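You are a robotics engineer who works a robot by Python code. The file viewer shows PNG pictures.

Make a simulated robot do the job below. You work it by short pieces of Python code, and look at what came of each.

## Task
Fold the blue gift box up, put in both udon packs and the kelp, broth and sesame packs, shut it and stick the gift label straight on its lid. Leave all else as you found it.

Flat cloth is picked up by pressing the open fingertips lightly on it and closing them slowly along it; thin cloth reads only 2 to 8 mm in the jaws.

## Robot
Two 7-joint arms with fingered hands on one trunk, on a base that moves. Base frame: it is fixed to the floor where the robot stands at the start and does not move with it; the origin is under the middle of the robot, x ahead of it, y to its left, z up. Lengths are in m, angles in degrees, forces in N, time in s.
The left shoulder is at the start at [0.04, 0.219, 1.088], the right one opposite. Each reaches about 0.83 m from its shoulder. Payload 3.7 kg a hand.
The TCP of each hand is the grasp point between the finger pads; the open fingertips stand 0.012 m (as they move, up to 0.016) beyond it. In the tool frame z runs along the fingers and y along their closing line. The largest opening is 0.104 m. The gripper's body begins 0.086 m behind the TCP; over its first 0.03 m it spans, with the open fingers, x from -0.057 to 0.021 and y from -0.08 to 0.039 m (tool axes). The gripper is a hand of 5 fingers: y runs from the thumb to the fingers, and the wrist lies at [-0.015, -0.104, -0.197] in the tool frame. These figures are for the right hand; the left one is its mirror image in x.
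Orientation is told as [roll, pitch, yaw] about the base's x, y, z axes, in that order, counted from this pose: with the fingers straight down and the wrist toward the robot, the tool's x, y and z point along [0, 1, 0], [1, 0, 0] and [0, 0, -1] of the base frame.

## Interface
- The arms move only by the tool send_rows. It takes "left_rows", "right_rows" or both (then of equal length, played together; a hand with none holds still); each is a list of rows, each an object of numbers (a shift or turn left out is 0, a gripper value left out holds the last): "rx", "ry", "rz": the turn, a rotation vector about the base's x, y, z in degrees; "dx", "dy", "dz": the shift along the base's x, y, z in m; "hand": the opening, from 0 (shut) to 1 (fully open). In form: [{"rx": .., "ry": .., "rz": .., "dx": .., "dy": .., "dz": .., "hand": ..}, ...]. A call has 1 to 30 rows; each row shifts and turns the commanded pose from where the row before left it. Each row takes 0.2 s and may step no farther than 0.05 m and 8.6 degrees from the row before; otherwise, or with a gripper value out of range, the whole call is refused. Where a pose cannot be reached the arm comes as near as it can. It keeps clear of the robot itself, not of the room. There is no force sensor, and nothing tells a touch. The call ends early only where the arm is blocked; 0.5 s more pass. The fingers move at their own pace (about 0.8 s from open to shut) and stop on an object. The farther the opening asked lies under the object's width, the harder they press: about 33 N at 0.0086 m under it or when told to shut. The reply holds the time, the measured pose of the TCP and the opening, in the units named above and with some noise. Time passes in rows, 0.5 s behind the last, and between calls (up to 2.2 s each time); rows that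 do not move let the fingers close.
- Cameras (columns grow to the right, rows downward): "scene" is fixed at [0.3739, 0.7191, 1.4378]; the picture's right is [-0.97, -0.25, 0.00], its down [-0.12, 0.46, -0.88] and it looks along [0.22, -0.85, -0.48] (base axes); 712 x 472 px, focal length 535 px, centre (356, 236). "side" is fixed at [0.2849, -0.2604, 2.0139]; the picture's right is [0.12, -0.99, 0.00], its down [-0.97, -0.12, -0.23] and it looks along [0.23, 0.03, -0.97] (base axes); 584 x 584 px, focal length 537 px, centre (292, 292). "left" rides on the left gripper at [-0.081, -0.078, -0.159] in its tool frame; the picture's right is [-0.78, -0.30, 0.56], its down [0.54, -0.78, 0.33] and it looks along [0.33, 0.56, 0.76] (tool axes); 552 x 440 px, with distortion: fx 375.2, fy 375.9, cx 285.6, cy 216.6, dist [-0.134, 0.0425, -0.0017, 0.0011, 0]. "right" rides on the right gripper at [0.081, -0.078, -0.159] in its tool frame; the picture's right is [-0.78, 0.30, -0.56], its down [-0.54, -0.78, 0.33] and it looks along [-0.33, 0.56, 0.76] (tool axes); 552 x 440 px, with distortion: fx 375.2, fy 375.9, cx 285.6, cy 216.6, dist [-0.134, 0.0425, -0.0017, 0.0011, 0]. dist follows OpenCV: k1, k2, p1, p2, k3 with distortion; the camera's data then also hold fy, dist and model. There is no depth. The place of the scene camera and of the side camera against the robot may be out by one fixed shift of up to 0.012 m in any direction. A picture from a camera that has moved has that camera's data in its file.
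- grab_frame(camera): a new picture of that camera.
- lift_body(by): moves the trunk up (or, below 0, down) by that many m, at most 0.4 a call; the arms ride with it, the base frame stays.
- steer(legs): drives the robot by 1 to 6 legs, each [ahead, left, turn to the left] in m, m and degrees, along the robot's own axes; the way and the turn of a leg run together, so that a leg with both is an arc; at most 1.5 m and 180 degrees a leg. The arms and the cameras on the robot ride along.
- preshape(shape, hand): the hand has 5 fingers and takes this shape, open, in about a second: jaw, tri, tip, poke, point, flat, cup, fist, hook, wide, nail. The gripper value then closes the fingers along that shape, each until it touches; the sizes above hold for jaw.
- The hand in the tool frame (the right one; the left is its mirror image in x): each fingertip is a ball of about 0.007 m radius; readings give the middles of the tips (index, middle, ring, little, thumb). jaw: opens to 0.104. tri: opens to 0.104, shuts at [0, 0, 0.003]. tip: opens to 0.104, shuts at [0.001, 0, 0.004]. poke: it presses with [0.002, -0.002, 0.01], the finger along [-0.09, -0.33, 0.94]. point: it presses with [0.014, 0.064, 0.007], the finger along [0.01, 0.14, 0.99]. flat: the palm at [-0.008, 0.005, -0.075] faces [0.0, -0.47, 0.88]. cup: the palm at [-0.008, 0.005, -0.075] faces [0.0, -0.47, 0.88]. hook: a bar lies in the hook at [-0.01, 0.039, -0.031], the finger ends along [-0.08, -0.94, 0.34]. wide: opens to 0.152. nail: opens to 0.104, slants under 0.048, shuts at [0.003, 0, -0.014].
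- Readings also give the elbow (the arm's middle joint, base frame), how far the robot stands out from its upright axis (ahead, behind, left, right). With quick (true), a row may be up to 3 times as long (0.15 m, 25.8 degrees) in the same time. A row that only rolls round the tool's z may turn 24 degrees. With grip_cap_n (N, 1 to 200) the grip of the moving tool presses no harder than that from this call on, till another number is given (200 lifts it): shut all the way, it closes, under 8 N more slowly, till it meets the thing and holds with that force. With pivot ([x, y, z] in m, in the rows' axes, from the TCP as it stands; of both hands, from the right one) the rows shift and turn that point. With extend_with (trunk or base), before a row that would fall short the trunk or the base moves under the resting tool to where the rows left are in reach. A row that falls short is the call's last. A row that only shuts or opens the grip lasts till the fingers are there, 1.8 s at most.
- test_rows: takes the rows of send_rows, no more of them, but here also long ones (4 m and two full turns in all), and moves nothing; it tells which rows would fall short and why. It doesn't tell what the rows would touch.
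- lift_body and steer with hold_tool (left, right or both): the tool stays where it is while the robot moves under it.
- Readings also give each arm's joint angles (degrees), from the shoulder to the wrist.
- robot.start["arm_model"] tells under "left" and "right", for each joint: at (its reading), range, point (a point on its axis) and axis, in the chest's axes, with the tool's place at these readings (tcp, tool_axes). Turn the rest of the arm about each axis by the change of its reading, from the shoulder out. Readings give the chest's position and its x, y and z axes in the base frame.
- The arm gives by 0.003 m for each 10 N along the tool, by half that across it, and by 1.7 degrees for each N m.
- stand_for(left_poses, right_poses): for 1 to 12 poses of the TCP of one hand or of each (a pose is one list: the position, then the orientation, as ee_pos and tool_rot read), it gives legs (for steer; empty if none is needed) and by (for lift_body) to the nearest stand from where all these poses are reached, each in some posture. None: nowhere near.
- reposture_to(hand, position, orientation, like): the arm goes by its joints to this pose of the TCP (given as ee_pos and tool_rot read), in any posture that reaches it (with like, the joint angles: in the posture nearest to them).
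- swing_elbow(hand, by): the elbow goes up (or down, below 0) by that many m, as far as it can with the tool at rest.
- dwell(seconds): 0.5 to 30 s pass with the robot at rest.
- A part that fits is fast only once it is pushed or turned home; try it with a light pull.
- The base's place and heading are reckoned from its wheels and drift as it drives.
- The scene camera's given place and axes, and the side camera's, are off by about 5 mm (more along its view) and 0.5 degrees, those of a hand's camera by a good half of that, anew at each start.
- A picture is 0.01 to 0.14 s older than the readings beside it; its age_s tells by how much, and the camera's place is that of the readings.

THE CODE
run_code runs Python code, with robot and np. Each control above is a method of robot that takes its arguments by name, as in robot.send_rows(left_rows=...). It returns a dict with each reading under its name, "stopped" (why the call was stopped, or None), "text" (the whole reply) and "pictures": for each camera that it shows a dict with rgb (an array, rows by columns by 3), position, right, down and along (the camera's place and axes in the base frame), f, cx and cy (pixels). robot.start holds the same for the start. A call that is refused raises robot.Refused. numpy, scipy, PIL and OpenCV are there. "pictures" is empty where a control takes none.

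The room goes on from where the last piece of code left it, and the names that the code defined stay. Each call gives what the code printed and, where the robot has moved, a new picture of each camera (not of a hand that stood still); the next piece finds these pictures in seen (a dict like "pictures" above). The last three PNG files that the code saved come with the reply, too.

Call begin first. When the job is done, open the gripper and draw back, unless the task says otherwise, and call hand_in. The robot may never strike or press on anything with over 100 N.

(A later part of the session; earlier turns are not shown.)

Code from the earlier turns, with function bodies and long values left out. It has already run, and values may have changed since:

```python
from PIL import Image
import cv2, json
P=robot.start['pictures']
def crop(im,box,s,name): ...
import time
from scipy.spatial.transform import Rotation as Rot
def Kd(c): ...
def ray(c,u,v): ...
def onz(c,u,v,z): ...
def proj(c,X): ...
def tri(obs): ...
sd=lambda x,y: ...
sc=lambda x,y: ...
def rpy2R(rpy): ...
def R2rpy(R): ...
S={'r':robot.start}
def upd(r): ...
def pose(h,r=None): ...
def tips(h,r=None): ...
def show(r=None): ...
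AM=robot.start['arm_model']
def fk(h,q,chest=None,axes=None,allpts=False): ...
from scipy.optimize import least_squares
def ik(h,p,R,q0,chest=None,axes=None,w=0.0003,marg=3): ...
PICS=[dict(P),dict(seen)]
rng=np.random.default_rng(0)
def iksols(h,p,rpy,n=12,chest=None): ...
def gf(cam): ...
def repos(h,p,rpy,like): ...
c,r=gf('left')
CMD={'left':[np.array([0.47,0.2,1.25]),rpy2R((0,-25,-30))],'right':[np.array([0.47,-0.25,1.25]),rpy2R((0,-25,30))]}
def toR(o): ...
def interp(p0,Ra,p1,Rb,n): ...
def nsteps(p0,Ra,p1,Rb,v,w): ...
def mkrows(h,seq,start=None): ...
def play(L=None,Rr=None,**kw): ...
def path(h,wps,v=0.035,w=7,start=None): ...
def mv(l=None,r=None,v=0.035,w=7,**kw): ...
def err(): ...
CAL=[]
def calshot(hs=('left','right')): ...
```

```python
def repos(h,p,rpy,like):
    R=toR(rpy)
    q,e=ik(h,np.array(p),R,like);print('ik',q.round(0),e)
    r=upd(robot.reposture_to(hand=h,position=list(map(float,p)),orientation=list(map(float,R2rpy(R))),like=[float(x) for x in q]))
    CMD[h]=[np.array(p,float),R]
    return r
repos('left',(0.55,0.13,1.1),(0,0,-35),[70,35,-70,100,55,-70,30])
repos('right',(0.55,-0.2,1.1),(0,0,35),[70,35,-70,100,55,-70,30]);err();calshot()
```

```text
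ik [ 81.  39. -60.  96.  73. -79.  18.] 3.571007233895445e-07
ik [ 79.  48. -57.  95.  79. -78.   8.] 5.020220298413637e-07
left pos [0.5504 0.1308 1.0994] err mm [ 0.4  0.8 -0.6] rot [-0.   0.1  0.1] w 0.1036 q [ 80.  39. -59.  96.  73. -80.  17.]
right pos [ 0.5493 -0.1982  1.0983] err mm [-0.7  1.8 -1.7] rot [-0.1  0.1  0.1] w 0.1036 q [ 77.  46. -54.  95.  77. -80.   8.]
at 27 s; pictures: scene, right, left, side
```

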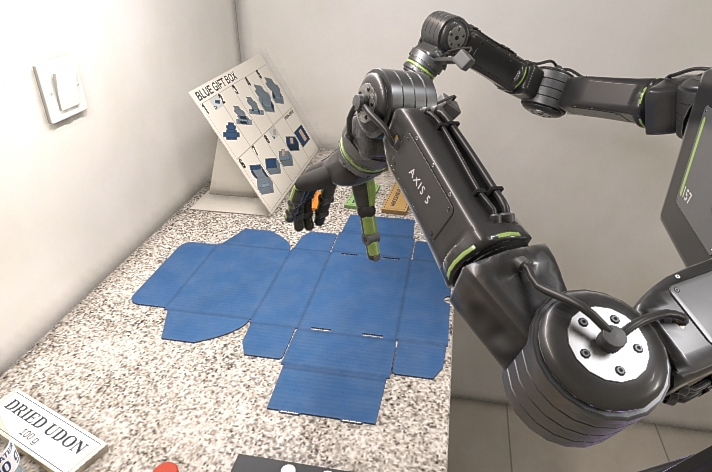

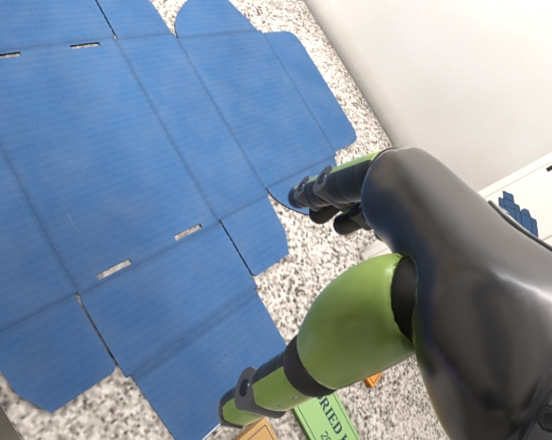

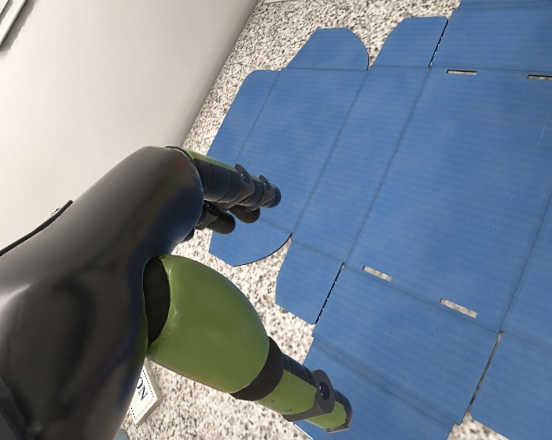

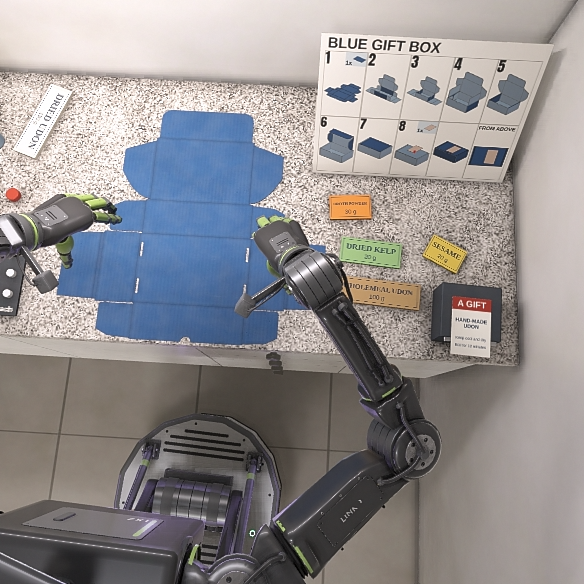

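```python
mv(l=((0.55,0.25,1.08),(0,0,-80)),r=((0.55,-0.28,1.08),(0,0,80)));err();calshot()
mv(l=((0.70,0.22,1.08),(0,0,-40)),r=((0.62,-0.25,1.08),(0,0,40)));err();calshot()
mv(l=((0.50,0.30,1.08),(0,0,20)),r=((0.50,-0.33,1.08),(0,0,-10)));err();calshot()
mv(l=((0.50,0.20,1.05),(0,0,-10)),r=((0.52,-0.25,1.03),(0,5,15)));err();calshot()
def mont(ims,name,cols=3,s=1):
    h=max(i.shape[0] for i in ims);w=max(i.shape[1] for i in ims);rows=-(-len(ims)//cols)
    M=np.zeros((rows*h,cols*w,3),np.uint8)
    for k,i in enumerate(ims): M[k//cols*h:k//cols*h+i.shape[0],k%cols*w:k%cols*w+i.shape[1]]=i
    im=Image.fromarray(M)
    if s!=1: im=im.resize((int(im.width*s),int(im.height*s)),Image.LANCZOS)
    im.save(name)
mont([c['rgb'] for h,c in CAL[-8:]],'a.png',cols=2)
```

```text
left pos [0.5491 0.2482 1.0799] err mm [-0.9 -1.8 -0.1] rot [-0.4  0.2  0.1] w 0.1036 q [ 77.  43. -50.  69. 101. -94. -53.]
right pos [ 0.5511 -0.2796  1.0798] err mm [ 1.1  0.4 -0.2] rot [ 0.1 -0.   0.5] w 0.1036 q [ 78.  44. -50.  65. 101. -96. -58.]
left pos [0.7019 0.2196 1.0807] err mm [ 1.9 -0.4  0.7] rot [ 0.1  0.  -0.2] w 0.1036 q [ 89.  21. -58.  33.  82. -74. -33.]
right pos [ 0.6213 -0.2506  1.0807] err mm [ 1.3 -0.6  0.7] rot [ 0.2 -0.2  0. ] w 0.1036 q [ 80.  42. -56.  70.  83. -77. -16.]
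left pos [0.5023 0.2996 1.0804] err mm [ 2.3 -0.4  0.4] rot [-0.2 -0.4  0.1] w 0.1036 q [ 79.  60. -61. 114.  57. -95.  65.]
right pos [ 0.5008 -0.3296  1.0793] err mm [ 0.8  0.4 -0.7] rot [ 0.1  0.2 -0.3] w 0.1036 q [ 74.  66. -56. 112.  62. -87.  50.]
left pos [0.5006 0.1995 1.048 ] err mm [ 0.6 -0.5 -2. ] rot [0.2 0.3 0.1] w 0.1036 q [ 77.  54. -65. 115.  61. -81.  48.]
right pos [ 0.5205 -0.2496  1.029 ] err mm [ 0.5  0.4 -1. ] rot [-0.1  0.2 -0.1] w 0.1036 q [ 72.  56. -60. 105.  68. -79.  30.]
at 37 s; pictures: scene, right, left, side, a.png
```

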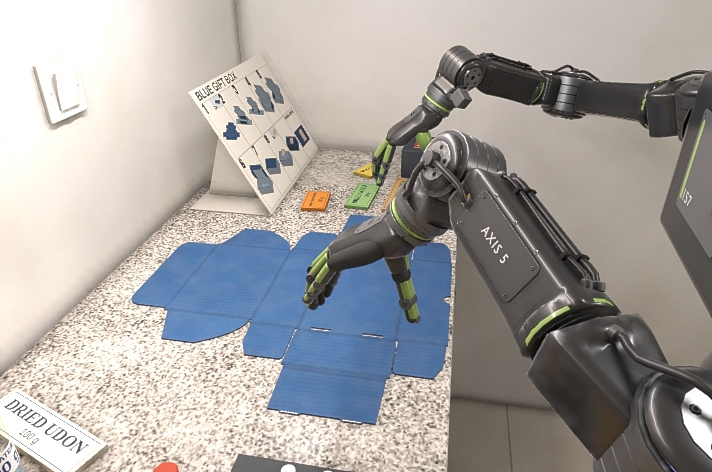

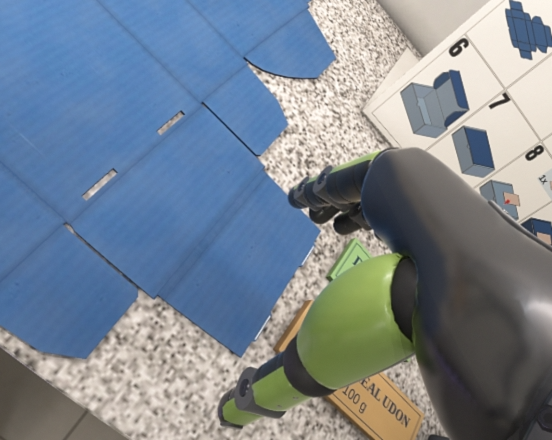

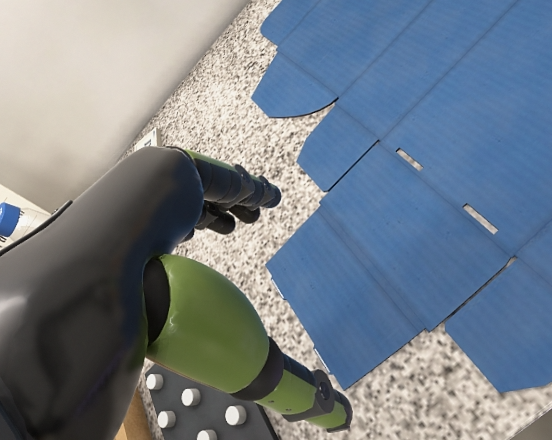

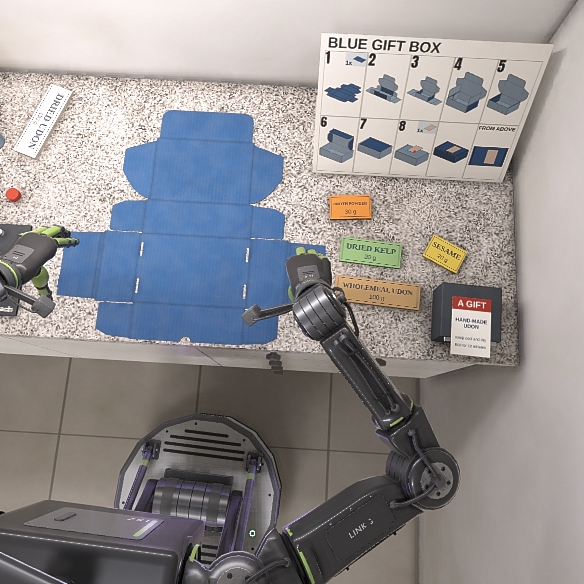

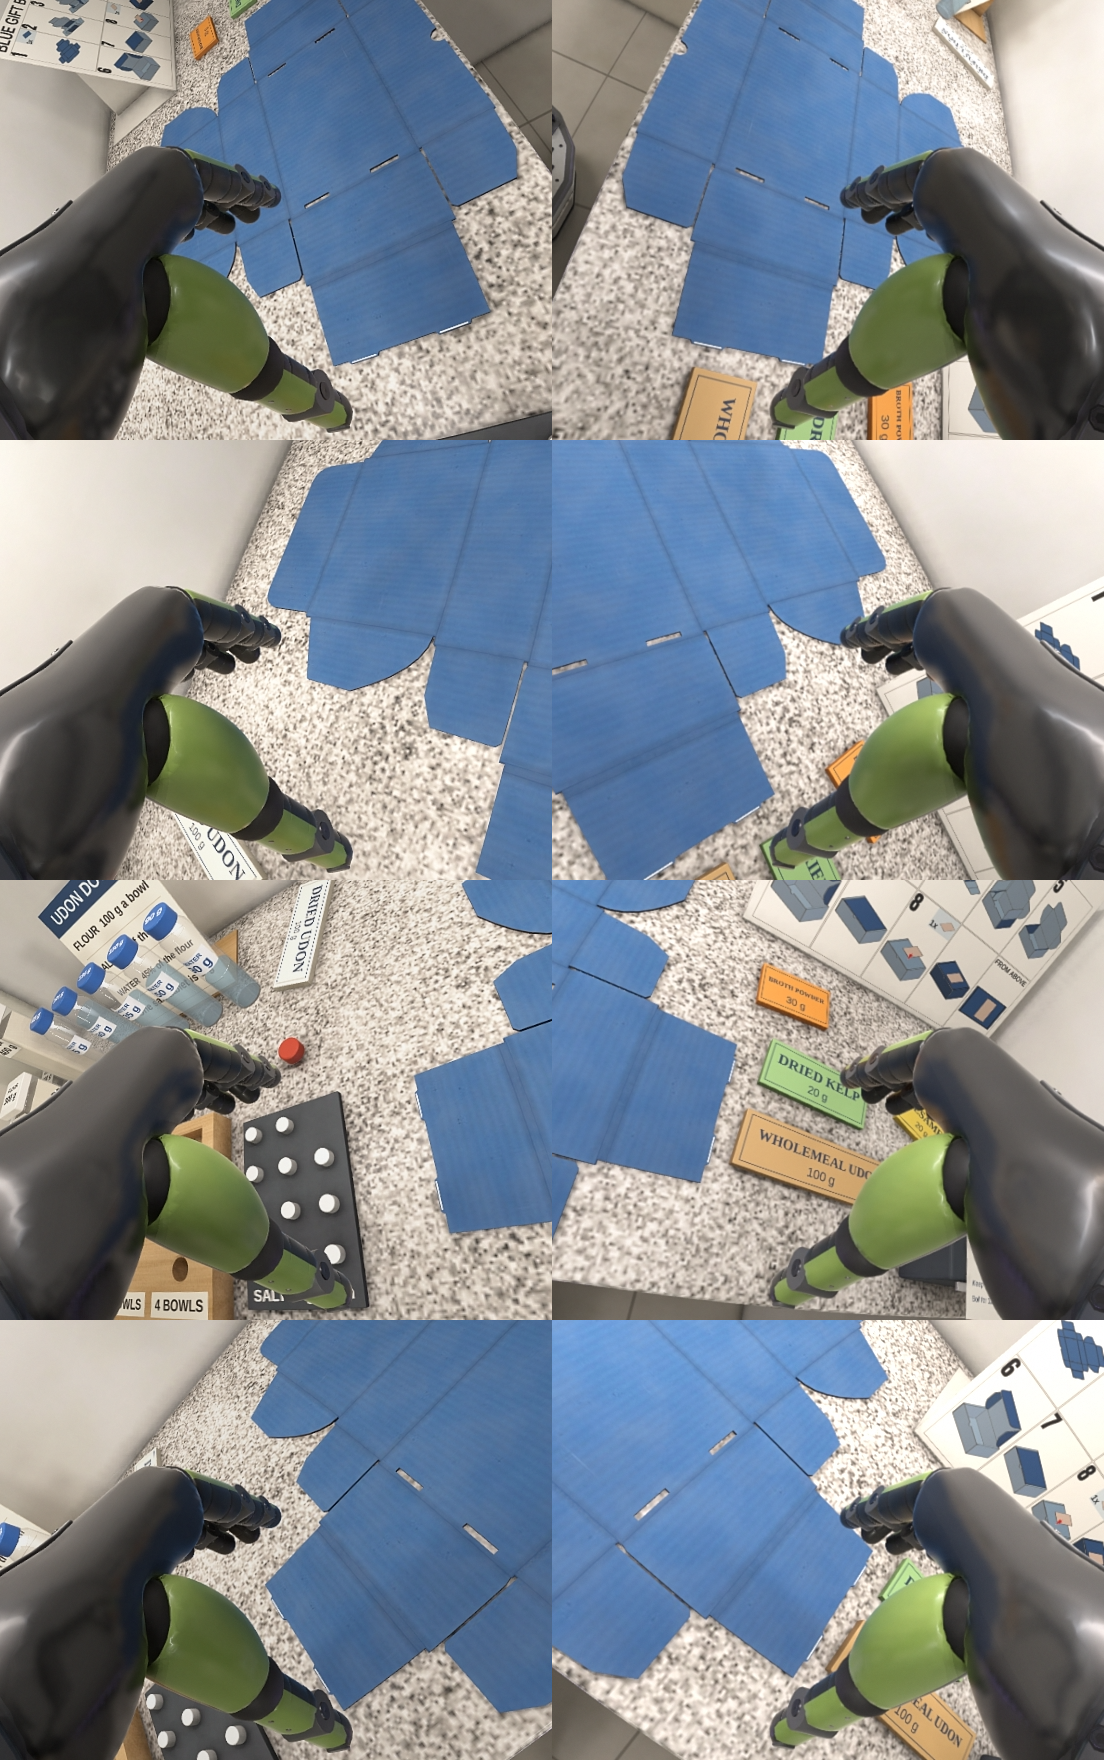

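```python
X0,X1,Y0,Y1=0.38,1.0,-0.72,0.55
def ortho(c,z,res=0.001,box=None,valid=False):
    x0,x1,y0,y1=box or (X0,X1,Y0,Y1)
    xs=np.arange(x1,x0,-res);ys=np.arange(y1,y0,-res)
    XX,YY=np.meshgrid(xs,ys,indexing='ij')
    pts=np.stack([XX.ravel(),YY.ravel(),np.full(XX.size,z)],1)
    uv=proj(c,pts);d=(pts-c['position']);dep=d@c['along']
    bad=(dep<0.02)|(np.linalg.norm(d,axis=1)>1.6*dep)
    uv[bad]=-100
    mu=uv[:,0].reshape(XX.shape).astype(np.float32);mvv=uv[:,1].reshape(XX.shape).astype(np.float32)
    im=cv2.remap(c['rgb'],mu,mvv,cv2.INTER_CUBIC)
    if valid:
        H,W=c['rgb'].shape[:2]
        return im,(mu>3)&(mu<W-4)&(mvv>3)&(mvv<H-4)
    return im
VIEWS=list(CAL)+[(k,PICS[0][k]) for k in('left','right','side','scene')]+[(k,PICS[1][k]) for k in('left','right')]
def prep(c,z):
    im,v=ortho(c,z,valid=True);f=im.astype(np.float32)
    g=f.mean(2);sat=f.max(2)-f.min(2)
    good=v&(cv2.blur(sat,(3,3))<40)&(cv2.blur(g,(15,15))>110)
    g=cv2.GaussianBlur(g,(0,0),1.2)-cv2.GaussianBlur(g,(0,0),6)
    good=cv2.erode(good.astype(np.uint8),np.ones((41,41),np.uint8))>0
    return g,good
def matchall(views,z,sr):
    O=[prep(c,z) for h,c in views];M=[];hw=18
    for i in range(len(views)):
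      for j in range(i+1,len(views)):
        both=O[i][1]&O[j][1];mm=[]
        for a in range(hw+sr+1,both.shape[0]-hw-sr-1,24):
          for b in range(hw+sr+1,both.shape[1]-hw-sr-1,24):
            if not both[a,b]: continue
            t=O[i][0][a-hw:a+hw+1,b-hw:b+hw+1]
            if t.std()<3: continue
            s=cv2.matchTemplate(O[j][0][a-hw-sr:a+hw+sr+1,b-hw-sr:b+hw+sr+1],t,cv2.TM_CCOEFF_NORMED)
            _,m,_,(u,v)=cv2.minMaxLoc(s)
            if m<0.62 or u in(0,2*sr) or v in(0,2*sr): continue
            du=.5*(s[v,u-1]-s[v,u+1])/(s[v,u-1]-2*m+s[v,u+1]);dv=.5*(s[v-1,u]-s[v+1,u])/(s[v-1,u]-2*m+s[v+1,u])
            A=np.array([X1-a*.001,Y1-b*.001,z]);B=np.array([X1-(a+v+dv-sr)*.001,Y1-(b+u+du-sr)*.001,z])
            mm.append((i,j,A,B))
        if len(mm)>40: mm=[mm[k] for k in rng.choice(len(mm),40,replace=False)]
        M+=mm
    return M
t0=time.time();M=matchall(VIEWS,0.922,22);print(len(M),time.time()-t0)
def camR(c): return np.stack([c['right'],c['down'],c['along']],1)
def corr(c,x):
    Rc=camR(c);R2=Rc@Rot.from_rotvec(x[3:6]).as_matrix();d=dict(c)
    d['position']=np.array(c['position'])+Rc@x[:3];d['right'],d['down'],d['along']=R2.T;return d
names=['left','right','side','scene']
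I=np.array([m[0] for m in M]);J=np.array([m[1] for m in M])
def loc(idx,pts): return np.array([(p-VIEWS[i][1]['position'])@camR(VIEWS[i][1]) for i,p in zip(idx,pts)])
LA=loc(I,[m[2] for m in M]);LB=loc(J,[m[3] for m in M])
def res(x,raw=False):
    cs=[corr(c,x[6*names.index(h):6*names.index(h)+6]) for h,c in VIEWS]
    Rs=np.array([camR(c) for c in cs]);Ps=np.array([c['position'] for c in cs])
    def hit(idx,L):
        d=np.einsum('nij,nj->ni',Rs[idx],L);o=Ps[idx];return o+d*((x[24]-o[:,2])/d[:,2])[:,None]
    e=(hit(I,LA)-hit(J,LB))[:,:2]
    if raw: return e
    pr=np.r_[np.tile([.003]*3+[.005]*3,2),np.tile([.01]*3+[.009]*3,2)]
    return np.r_[e.ravel()/0.002,x[:24]/pr]
x0=np.r_[np.zeros(24),0.922]
s=least_squares(res,x0,loss='soft_l1',x_scale=0.003);XC=s.x
print(XC[:24].reshape(4,6),XC[24]);e=np.linalg.norm(res(XC,True),axis=1);print(np.median(np.linalg.norm(res(x0,True),axis=1)),np.median(e),np.percentile(e,90))
for k,(h,c) in enumerate(VIEWS):
    m=(I==k)|(J==k);print(k,h,m.sum(),np.median(e[m]).round(4) if m.any() else None)
```

```text
3842 4.297595024108887
[[ 0.0024 -0.0022  0.0047 -0.0067 -0.001   0.0025]
 [ 0.0006  0.0008  0.0042  0.0011 -0.0006  0.0015]
 [ 0.0131 -0.0071 -0.0059 -0.0065 -0.0054  0.0013]
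 [-0.0084 -0.0031 -0.0013 -0.0096  0.0008  0.0016]] 0.9102245870555417
0.006613575860253537 0.0013807862605924761 0.0035399933883398424
0 left 515 0.0013
1 right 629 0.0021
2 left 240 0.0024
3 right 270 0.0013
4 left 204 0.0017
5 right 186 0.0016
6 left 390 0.0009
7 right 373 0.002
8 left 281 0.0016
9 right 292 0.0011
10 left 258 0.002
11 right 356 0.001
12 left 255 0.002
13 right 319 0.0012
14 left 441 0.0009
15 right 345 0.0016
16 side 695 0.0012
17 scene 685 0.0012
18 left 508 0.0009
19 right 442 0.0018
at 37 s; pictures: none, as the robot has not moved
```

```python
V2=[(h,corr(c,XC[6*names.index(h):6*names.index(h)+6])) for h,c in VIEWS]
M=matchall(V2,XC[24],8);print(len(M))
I=np.array([m[0] for m in M]);J=np.array([m[1] for m in M])
def loc(idx,pts): return np.array([(p-V2[i][1]['position'])@camR(V2[i][1]) for i,p in zip(idx,pts)])
LA=loc(I,[m[2] for m in M]);LB=loc(J,[m[3] for m in M])
NV=len(VIEWS)
def cams(x):
    return [corr(c,x[6*names.index(h):6*names.index(h)+6]+(x[25+6*k:31+6*k] if h in('left','right') else 0)) for k,(h,c) in enumerate(VIEWS)]
def res(x,raw=False):
    cs=cams(x)
    Rs=np.array([camR(c) for c in cs]);Ps=np.array([c['position'] for c in cs])
    def hit(idx,L):
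        d=np.einsum('nij,nj->ni',Rs[idx],L);o=Ps[idx];return o+d*((x[24]-o[:,2])/d[:,2])[:,None]
    e=(hit(I,LA)-hit(J,LB))[:,:2]
    if raw: return e
    pr=np.r_[np.tile([.002]*3+[.005]*3,2),np.tile([.008]*3+[.009]*3,2)]
    return np.r_[e.ravel()/0.001,x[:24]/pr,x[25:]/np.tile([.0006]*3+[.002]*3,NV)]
s=least_squares(res,np.r_[XC,np.zeros(6*NV)],loss='soft_l1',x_scale=0.003,max_nfev=30);XF=s.x
print(XF[:24].reshape(4,6),XF[24]);e=np.linalg.norm(res(XF,True),axis=1);print(np.median(e),np.percentile(e,90))
print(XF[25:].reshape(-1,6).std(0))
cov=np.linalg.inv(s.jac.T@s.jac);print(np.sqrt(np.diag(cov))[:25])
CO={n:XF[6*k:6*k+6] for k,n in enumerate(names)}
CS=cams(XF)
```

```text
4032
[[ 0.0026 -0.0007  0.0075 -0.0049 -0.0007  0.0026]
 [ 0.0009 -0.0013  0.0025 -0.0019 -0.0036  0.0009]
 [ 0.0053 -0.0051 -0.0042 -0.0053 -0.0002  0.0021]
 [-0.009  -0.0022 -0.0003 -0.01    0.0014  0.0016]] 0.9094111122554012
0.00012674797686409095 0.00042381764168469133
[0.0004 0.0005 0.0005 0.0013 0.0009 0.0009]
[0.0008 0.0006 0.001  0.001  0.0009 0.0011 0.0008 0.0006 0.001  0.0011 0.0009 0.0011 0.001  0.001  0.0016 0.0008 0.0007 0.0011 0.001  0.0011 0.0012
 0.0002 0.0011 0.0006 0.0012]
at 37 s; pictures: none, as the robot has not moved
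```

```python
ZT=0.9095
def fix(h,c): return corr(c,CO[h])
def cam(h,fresh=True):
    return fix(h,gf(h)[0] if fresh else seen[h])
# hand masks for the wrist cameras
def handmask(h):
    st=np.array([c['rgb'].astype(np.float32) for hh,c in VIEWS if hh==h])
    m=np.zeros((440,552),np.uint8)
    poly=np.array([(0,225),(70,192),(150,140),(200,145),(260,165),(290,190),(280,220),(235,242),(205,255),(275,330),(335,368),(360,405),(355,440),(0,440)])
    if h=='right': poly=poly*[-1,1]+[571,0]
    cv2.fillPoly(m,[poly.astype(np.int32)],255);return m
def mosaic(idx,z,res,box):
    acc=0;W=0
    for k in idx:
        h=VIEWS[k][0];c=CS[k]
        im,v=ortho(c,z,res,box,True)
        d=dict(c);d['rgb']=np.dstack([handmask(h)]*3) if h in('left','right') else np.zeros_like(c['rgb'])
        v&=ortho(d,z,res,box)[:,:,0]<10
        xs=np.arange(box[1],box[0],-res);ys=np.arange(box[3],box[2],-res);XX,YY=np.meshgrid(xs,ys,indexing='ij')
        p=c['position'];dist=np.sqrt((XX-p[0])**2+(YY-p[1])**2+(z-p[2])**2)
        w=v*((p[2]-z)/dist*c['f']/dist/1000)**6*np.clip(cv2.distanceTransform(v.astype(np.uint8),cv2.DIST_L2,3)/20,0,1)
        acc=acc+im*w[:,:,None];W=W+w
    return (acc/(W[:,:,None]+1e-12)).astype(np.uint8)
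def grid(im,box,res,step=0.05,name='a.png'):
    im=im.copy()
    for x in np.arange(np.ceil(box[0]/step)*step,box[1],step):
        v=int(round((box[1]-x)/res));cv2.line(im,(0,v),(25,v),(255,0,0),1);cv2.putText(im,'%.2f'%x,(0,v-2),0,.45,(255,0,0),1)
    for y in np.arange(np.ceil(box[2]/step)*step,box[3],step):
        u=int(round((box[3]-y)/res));cv2.line(im,(u,0),(u,25),(255,0,0),1);cv2.putText(im,'%.2f'%y,(u+2,15),0,.45,(255,0,0),1)
    Image.fromarray(im).save(name)
box=(0.38,0.98,-0.33,0.31)
MO=mosaic(range(NV),ZT+0.002,0.0005,box);grid(MO,box,0.0005)
box2=(0.36,1.04,-0.76,0.62)
grid(mosaic(range(NV),ZT+0.002,0.001,box2),box2,0.001,name='b.png')
```

```text
at 37 s; pictures: a.png, b.png
```

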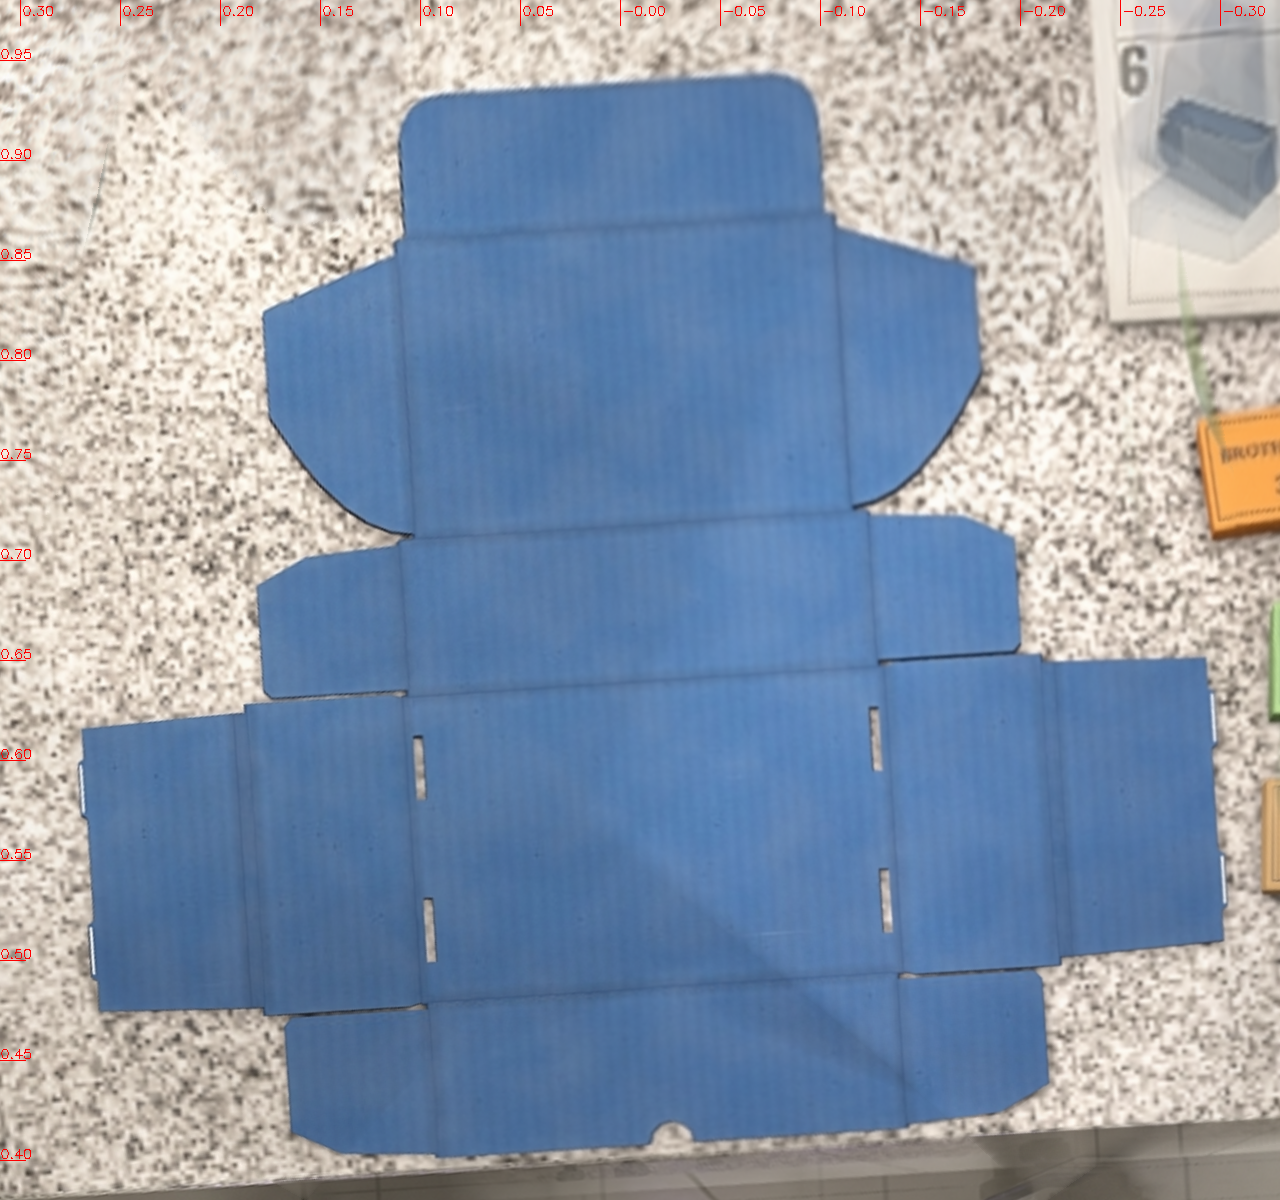

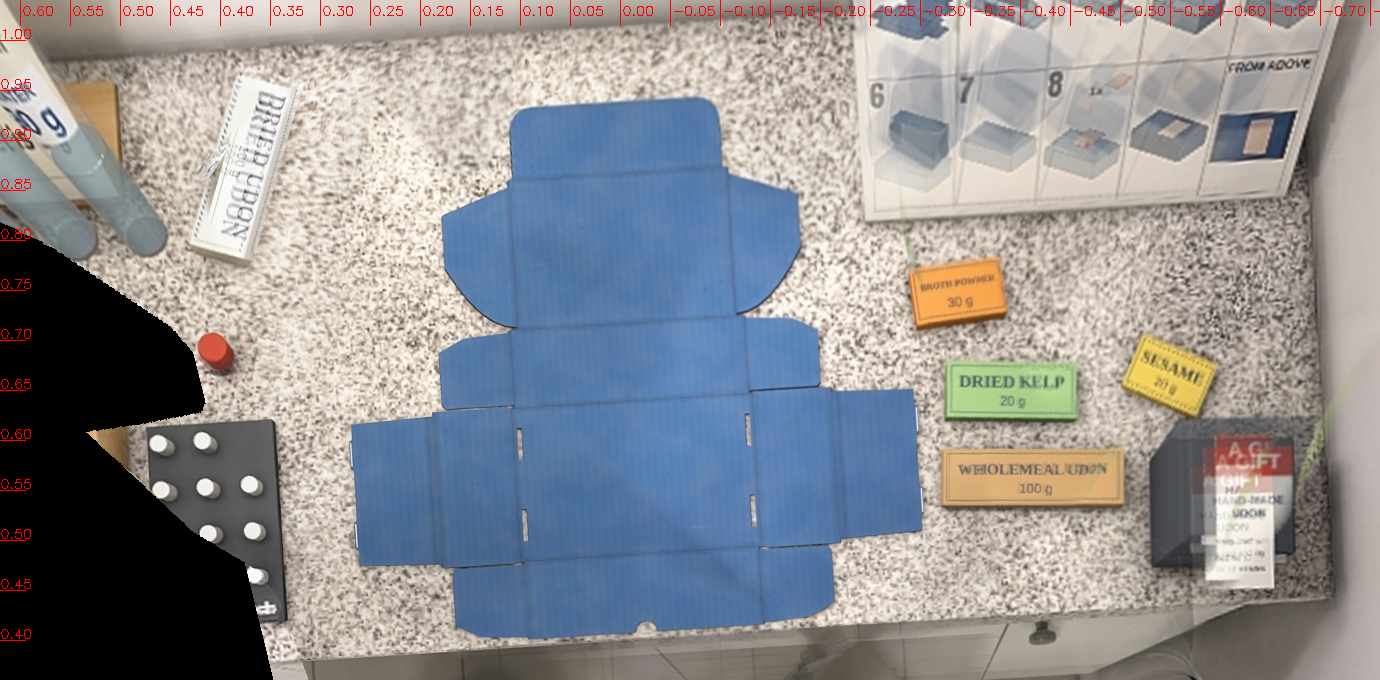

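```python
BF=dict(c=np.array([0.5628,-0.0164,ZT]),a=3.74)
def Rz(a): return Rot.from_euler('z',a,degrees=True).as_matrix()
def Rx(a): return Rot.from_euler('x',a,degrees=True).as_matrix()
def Ry(a): return Rot.from_euler('y',a,degrees=True).as_matrix()
def B2W(p,bf=None): bf=bf or BF; return np.array(p,float)@Rz(bf['a']).T+bf['c']
def W2B(p,bf=None): bf=bf or BF; return (np.array(p,float)-bf['c'])@Rz(bf['a'])
def camB(c,bf=None):
    bf=bf or BF;d=dict(c);d['position']=W2B(c['position'],bf)
    for k in('right','down','along'): d[k]=np.array(c[k])@Rz(bf['a'])
    return d
CS0=CS;CS=[camB(c) for c in CS0]
box=(-0.18,0.40,-0.01,0.31)
m=mosaic(range(NV),0.002,0.0004,box)
g=m.astype(float);g=np.clip((g-[50,90,140])*3+60,0,255).astype(np.uint8)
grid(g,box,0.0004,step=0.02)
box=(-0.18,0.40,-0.31,0.01)
m=mosaic(range(NV),0.002,0.0004,box)
g=m.astype(float);g=np.clip((g-[50,90,140])*3+60,0,255).astype(np.uint8)
grid(g,box,0.0004,step=0.02,name='b.png')
CS=CS0
crop(CAL[9][1]['rgb'],(0,150,260,440),4,'c.png')
```

```text
at 37 s; pictures: a.png, b.png, c.png
```

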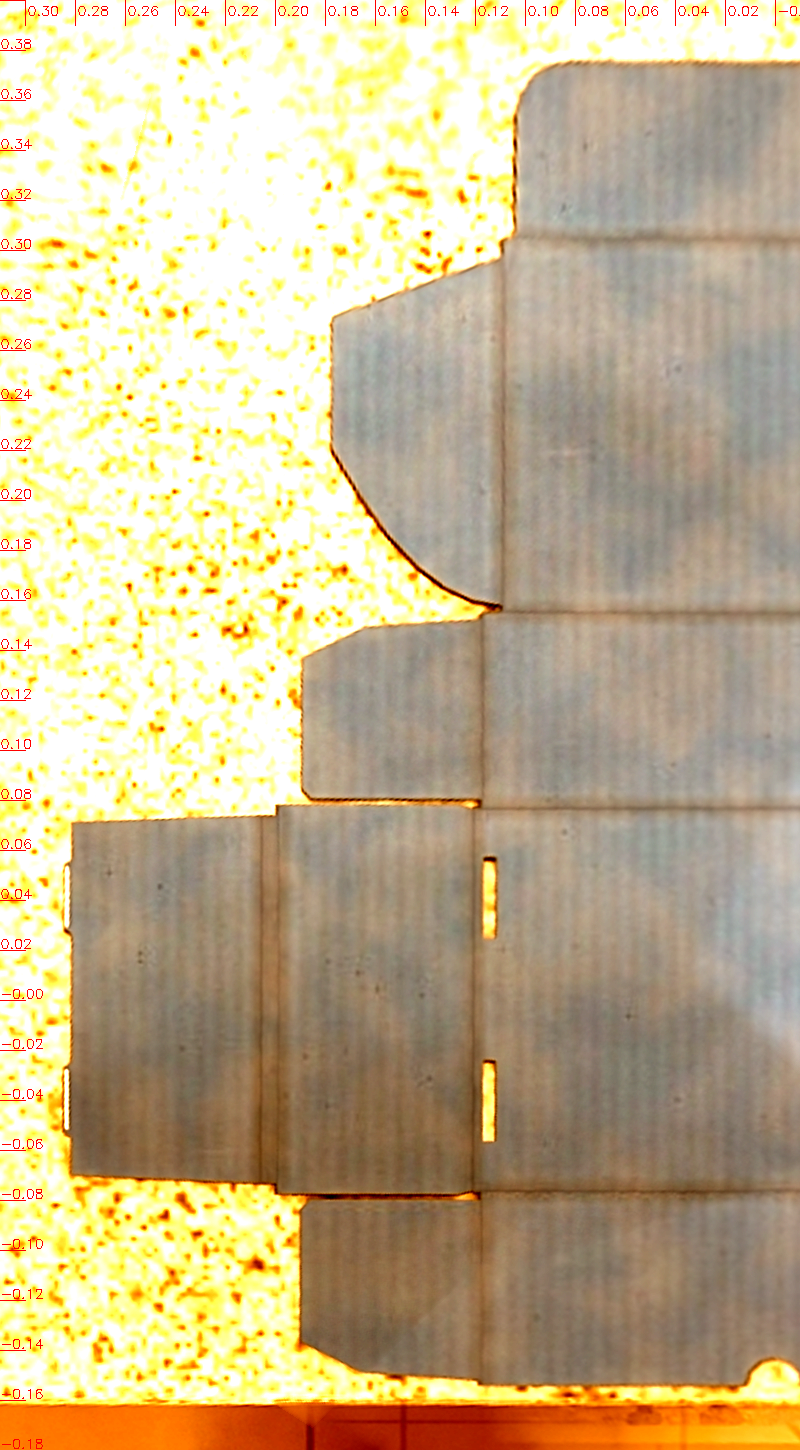

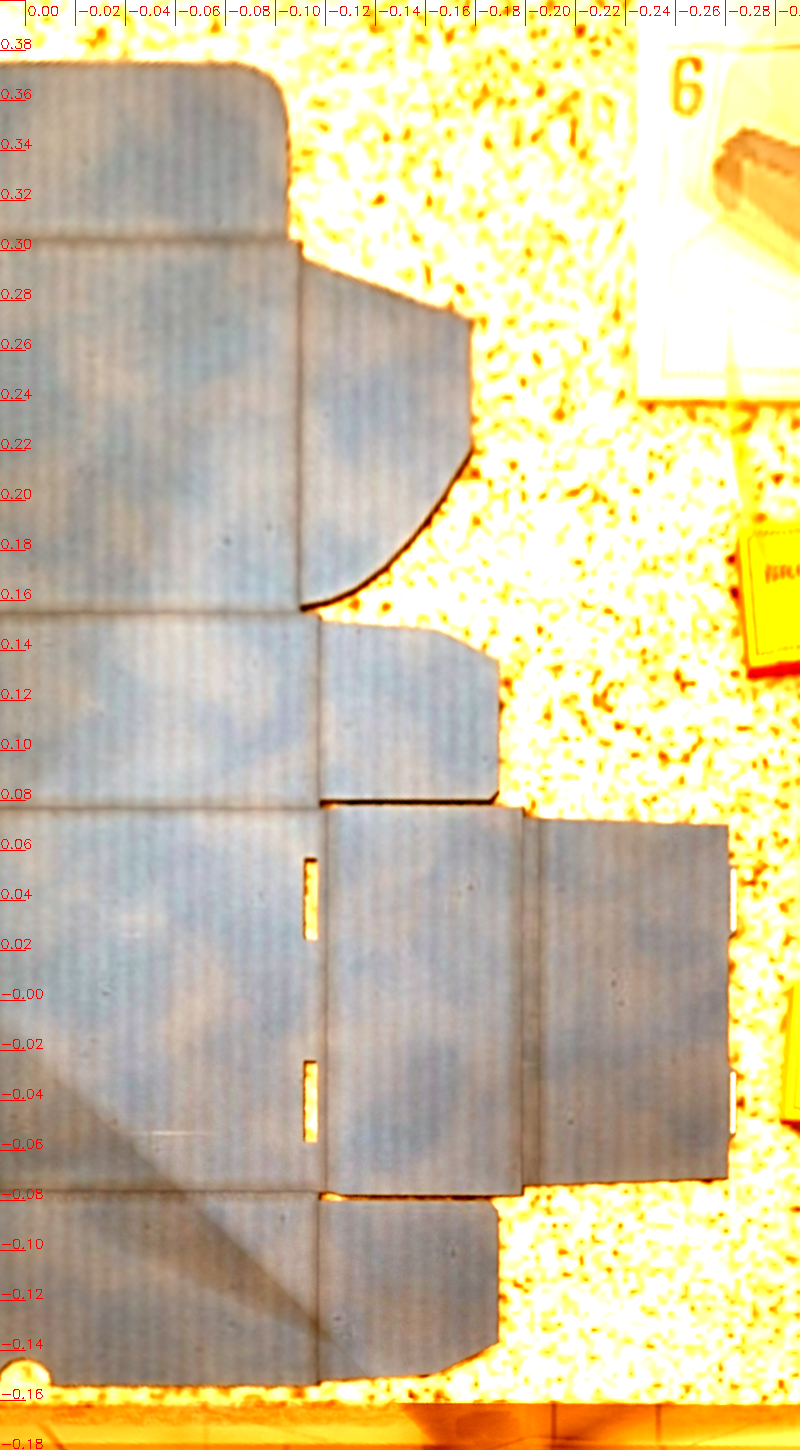

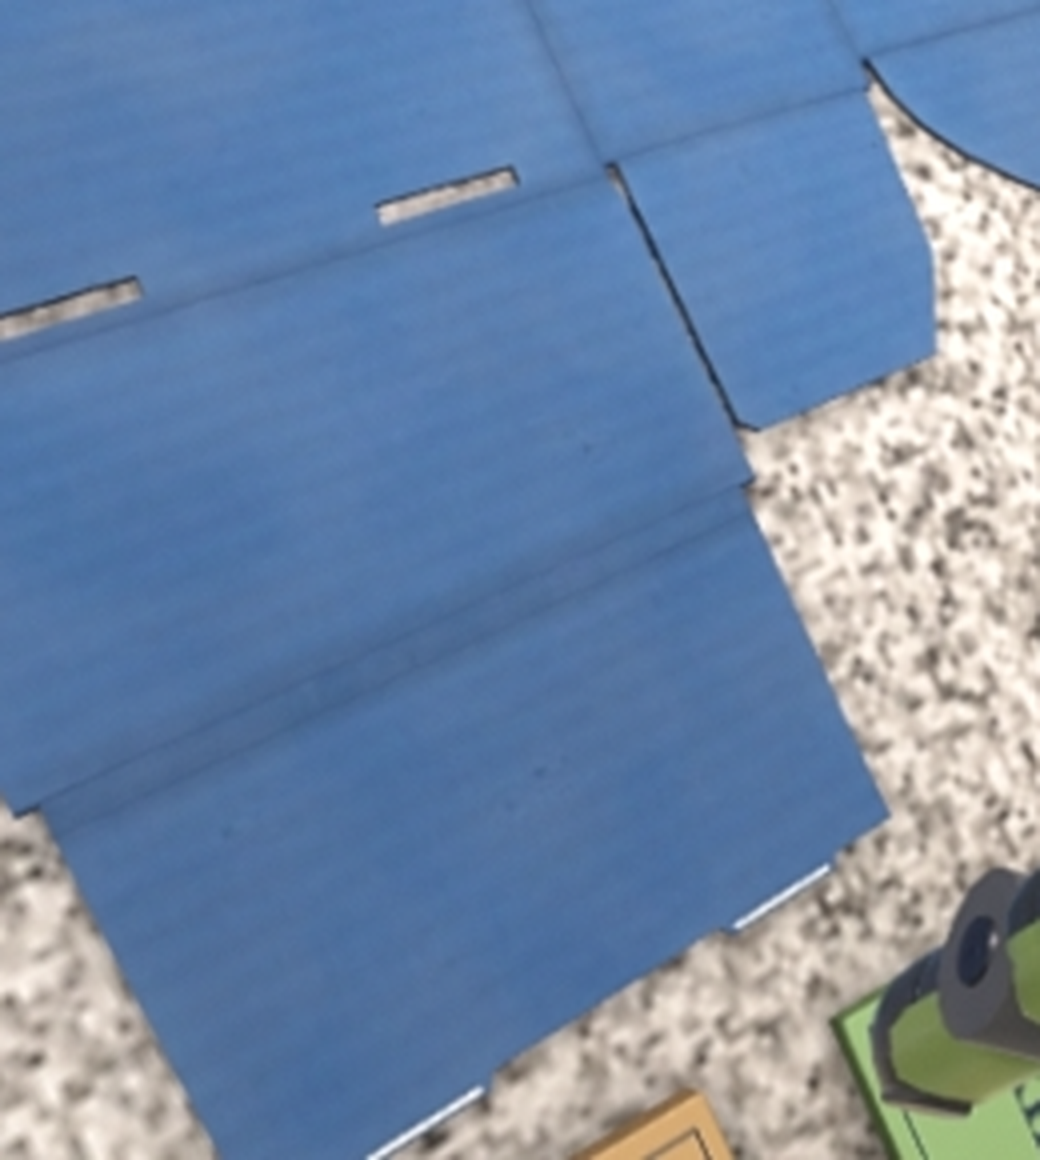

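```python
mv(l=((0.55,0.16,1.10),(0,0,10)),r=((0.55,-0.22,1.12),(25,0,30)));err()
SH={}
def shot_shape(key):
    r=upd(robot.dwell(seconds=0.5))
    SH[key]=dict(pose=pose('left'),tips=np.array(r['left_fingertips']),w=r['left_gripper_width'],cams={k:cam(k) for k in('scene','side','right','left')})
    print(key,r['left_gripper_width'],r['left_fingertips'])
def grip(l=None,r=None,n=1,**kw):
    L=[(CMD['left'][0],CMD['left'][1],l)]*n if l is not None else None
    Rr=[(CMD['right'][0],CMD['right'][1],r)]*n if r is not None else None
    return play(L,Rr,**kw)
shot_shape('jaw1')
grip(l=0);shot_shape('jaw0')
for s in('nail','flat','point','poke','hook','wide'):
    upd(robot.preshape(shape=s,hand='left'));shot_shape(s+'1')
    if s=='nail':
        grip(l=0.4);shot_shape('nail.4');grip(l=0.0);shot_shape('nail0')
def around(c,X,half,s):
    u,v=proj(c,X)[0];im=Image.fromarray(c['rgb']).crop((int(u-half),int(v-half),int(u+half),int(v+half)))
    return np.array(im.resize((int(2*half*s),)*2,Image.LANCZOS))
def lab(im,t):
    im=im.copy();cv2.putText(im,t,(5,20),0,.7,(255,0,0),2);return im
for cn,f,half,s in(('scene','a.png',115,2),('right','b.png',115,2)):
    mont([lab(around(v['cams'][cn],v['pose'][0]+v['pose'][1]@[0,0,-0.06],half,s),k) for k,v in SH.items()],f,cols=4)
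```

```text
left pos [0.5504 0.1594 1.0973] err mm [ 0.4 -0.6 -2.7] rot [ 0.2 -0.3  0.1] w 0.1036 q [ 85.  37. -67. 102.  54. -97.  65.]
right pos [ 0.5496 -0.2209  1.1196] err mm [-0.4 -0.9 -0.4] rot [ 0.2  0.2 -0. ] w 0.1036 q [ 76.  48. -48.  80.  97. -81.   7.]
jaw1 0.1036 [[-0.0057, 0.0575, 0.0024], [0.0102, 0.0595, 0.0039], [0.0275, 0.0598, -0.0008], [0.0415, 0.0559, -0.018], [0.0001, -0.0583, 0.0021]]
jaw0 0.0002 [[-0.0069, 0.003, 0.0039], [0.0081, 0.0024, 0.003], [0.0267, 0.004, 0.0002], [0.0434, 0.0062, -0.0123], [0.0004, 0.0, 0.0004]]
nail1 0.1035 [[-0.0013, 0.0581, 0.0035], [0.0094, -0.0029, -0.047], [0.0256, -0.0083, -0.0536], [0.0354, -0.0094, -0.0612], [-0.0001, -0.0594, 0.0009]]
nail.4 0.041 [[-0.0023, 0.0263, -0.014], [0.0091, -0.0028, -0.0476], [0.0253, -0.0066, -0.0556], [0.0372, -0.0081, -0.0621], [-0.0004, -0.0282, -0.0154]]
nail0 0.0 [[-0.0042, 0.0032, -0.0139], [0.0084, -0.0032, -0.0506], [0.0249, -0.0072, -0.0585], [0.036, -0.0073, -0.0647], [-0.0025, -0.0056, -0.0149]]
flat1 0.0 [[-0.0121, 0.0954, -0.0244], [0.0101, 0.1065, -0.0196], [0.0318, 0.0964, -0.0241], [0.0547, 0.075, -0.0364], [-0.0407, 0.0569, -0.0463]]
point1 0.0 [[-0.0141, 0.0627, 0.0002], [0.0098, -0.0073, -0.0574], [0.0252, -0.0109, -0.0629], [0.0368, -0.0096, -0.0657], [-0.0186, 0.0306, -0.0274]]
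poke1 0.0 [[-0.0023, 0.0004, 0.0028], [0.0093, -0.0032, -0.0473], [0.0249, -0.0069, -0.0548], [0.037, -0.0087, -0.061], [-0.0058, -0.003, -0.0412]]
hook1 0.0398 [[-0.0095, 0.0336, -0.0161], [0.0095, 0.0372, -0.0103], [0.0279, 0.0308, -0.0161], [0.0474, 0.0207, -0.0298], [-0.049, 0.0482, -0.0413]]
wide1 0.1519 [[-0.0054, 0.082, -0.0141], [0.0105, 0.0829, -0.0126], [0.0276, 0.0842, -0.0169], [0.0463, 0.0766, -0.0366], [0.0007, -0.0838, -0.0153]]
at 58 s; pictures: scene, right, left, side, a.png, b.png
```

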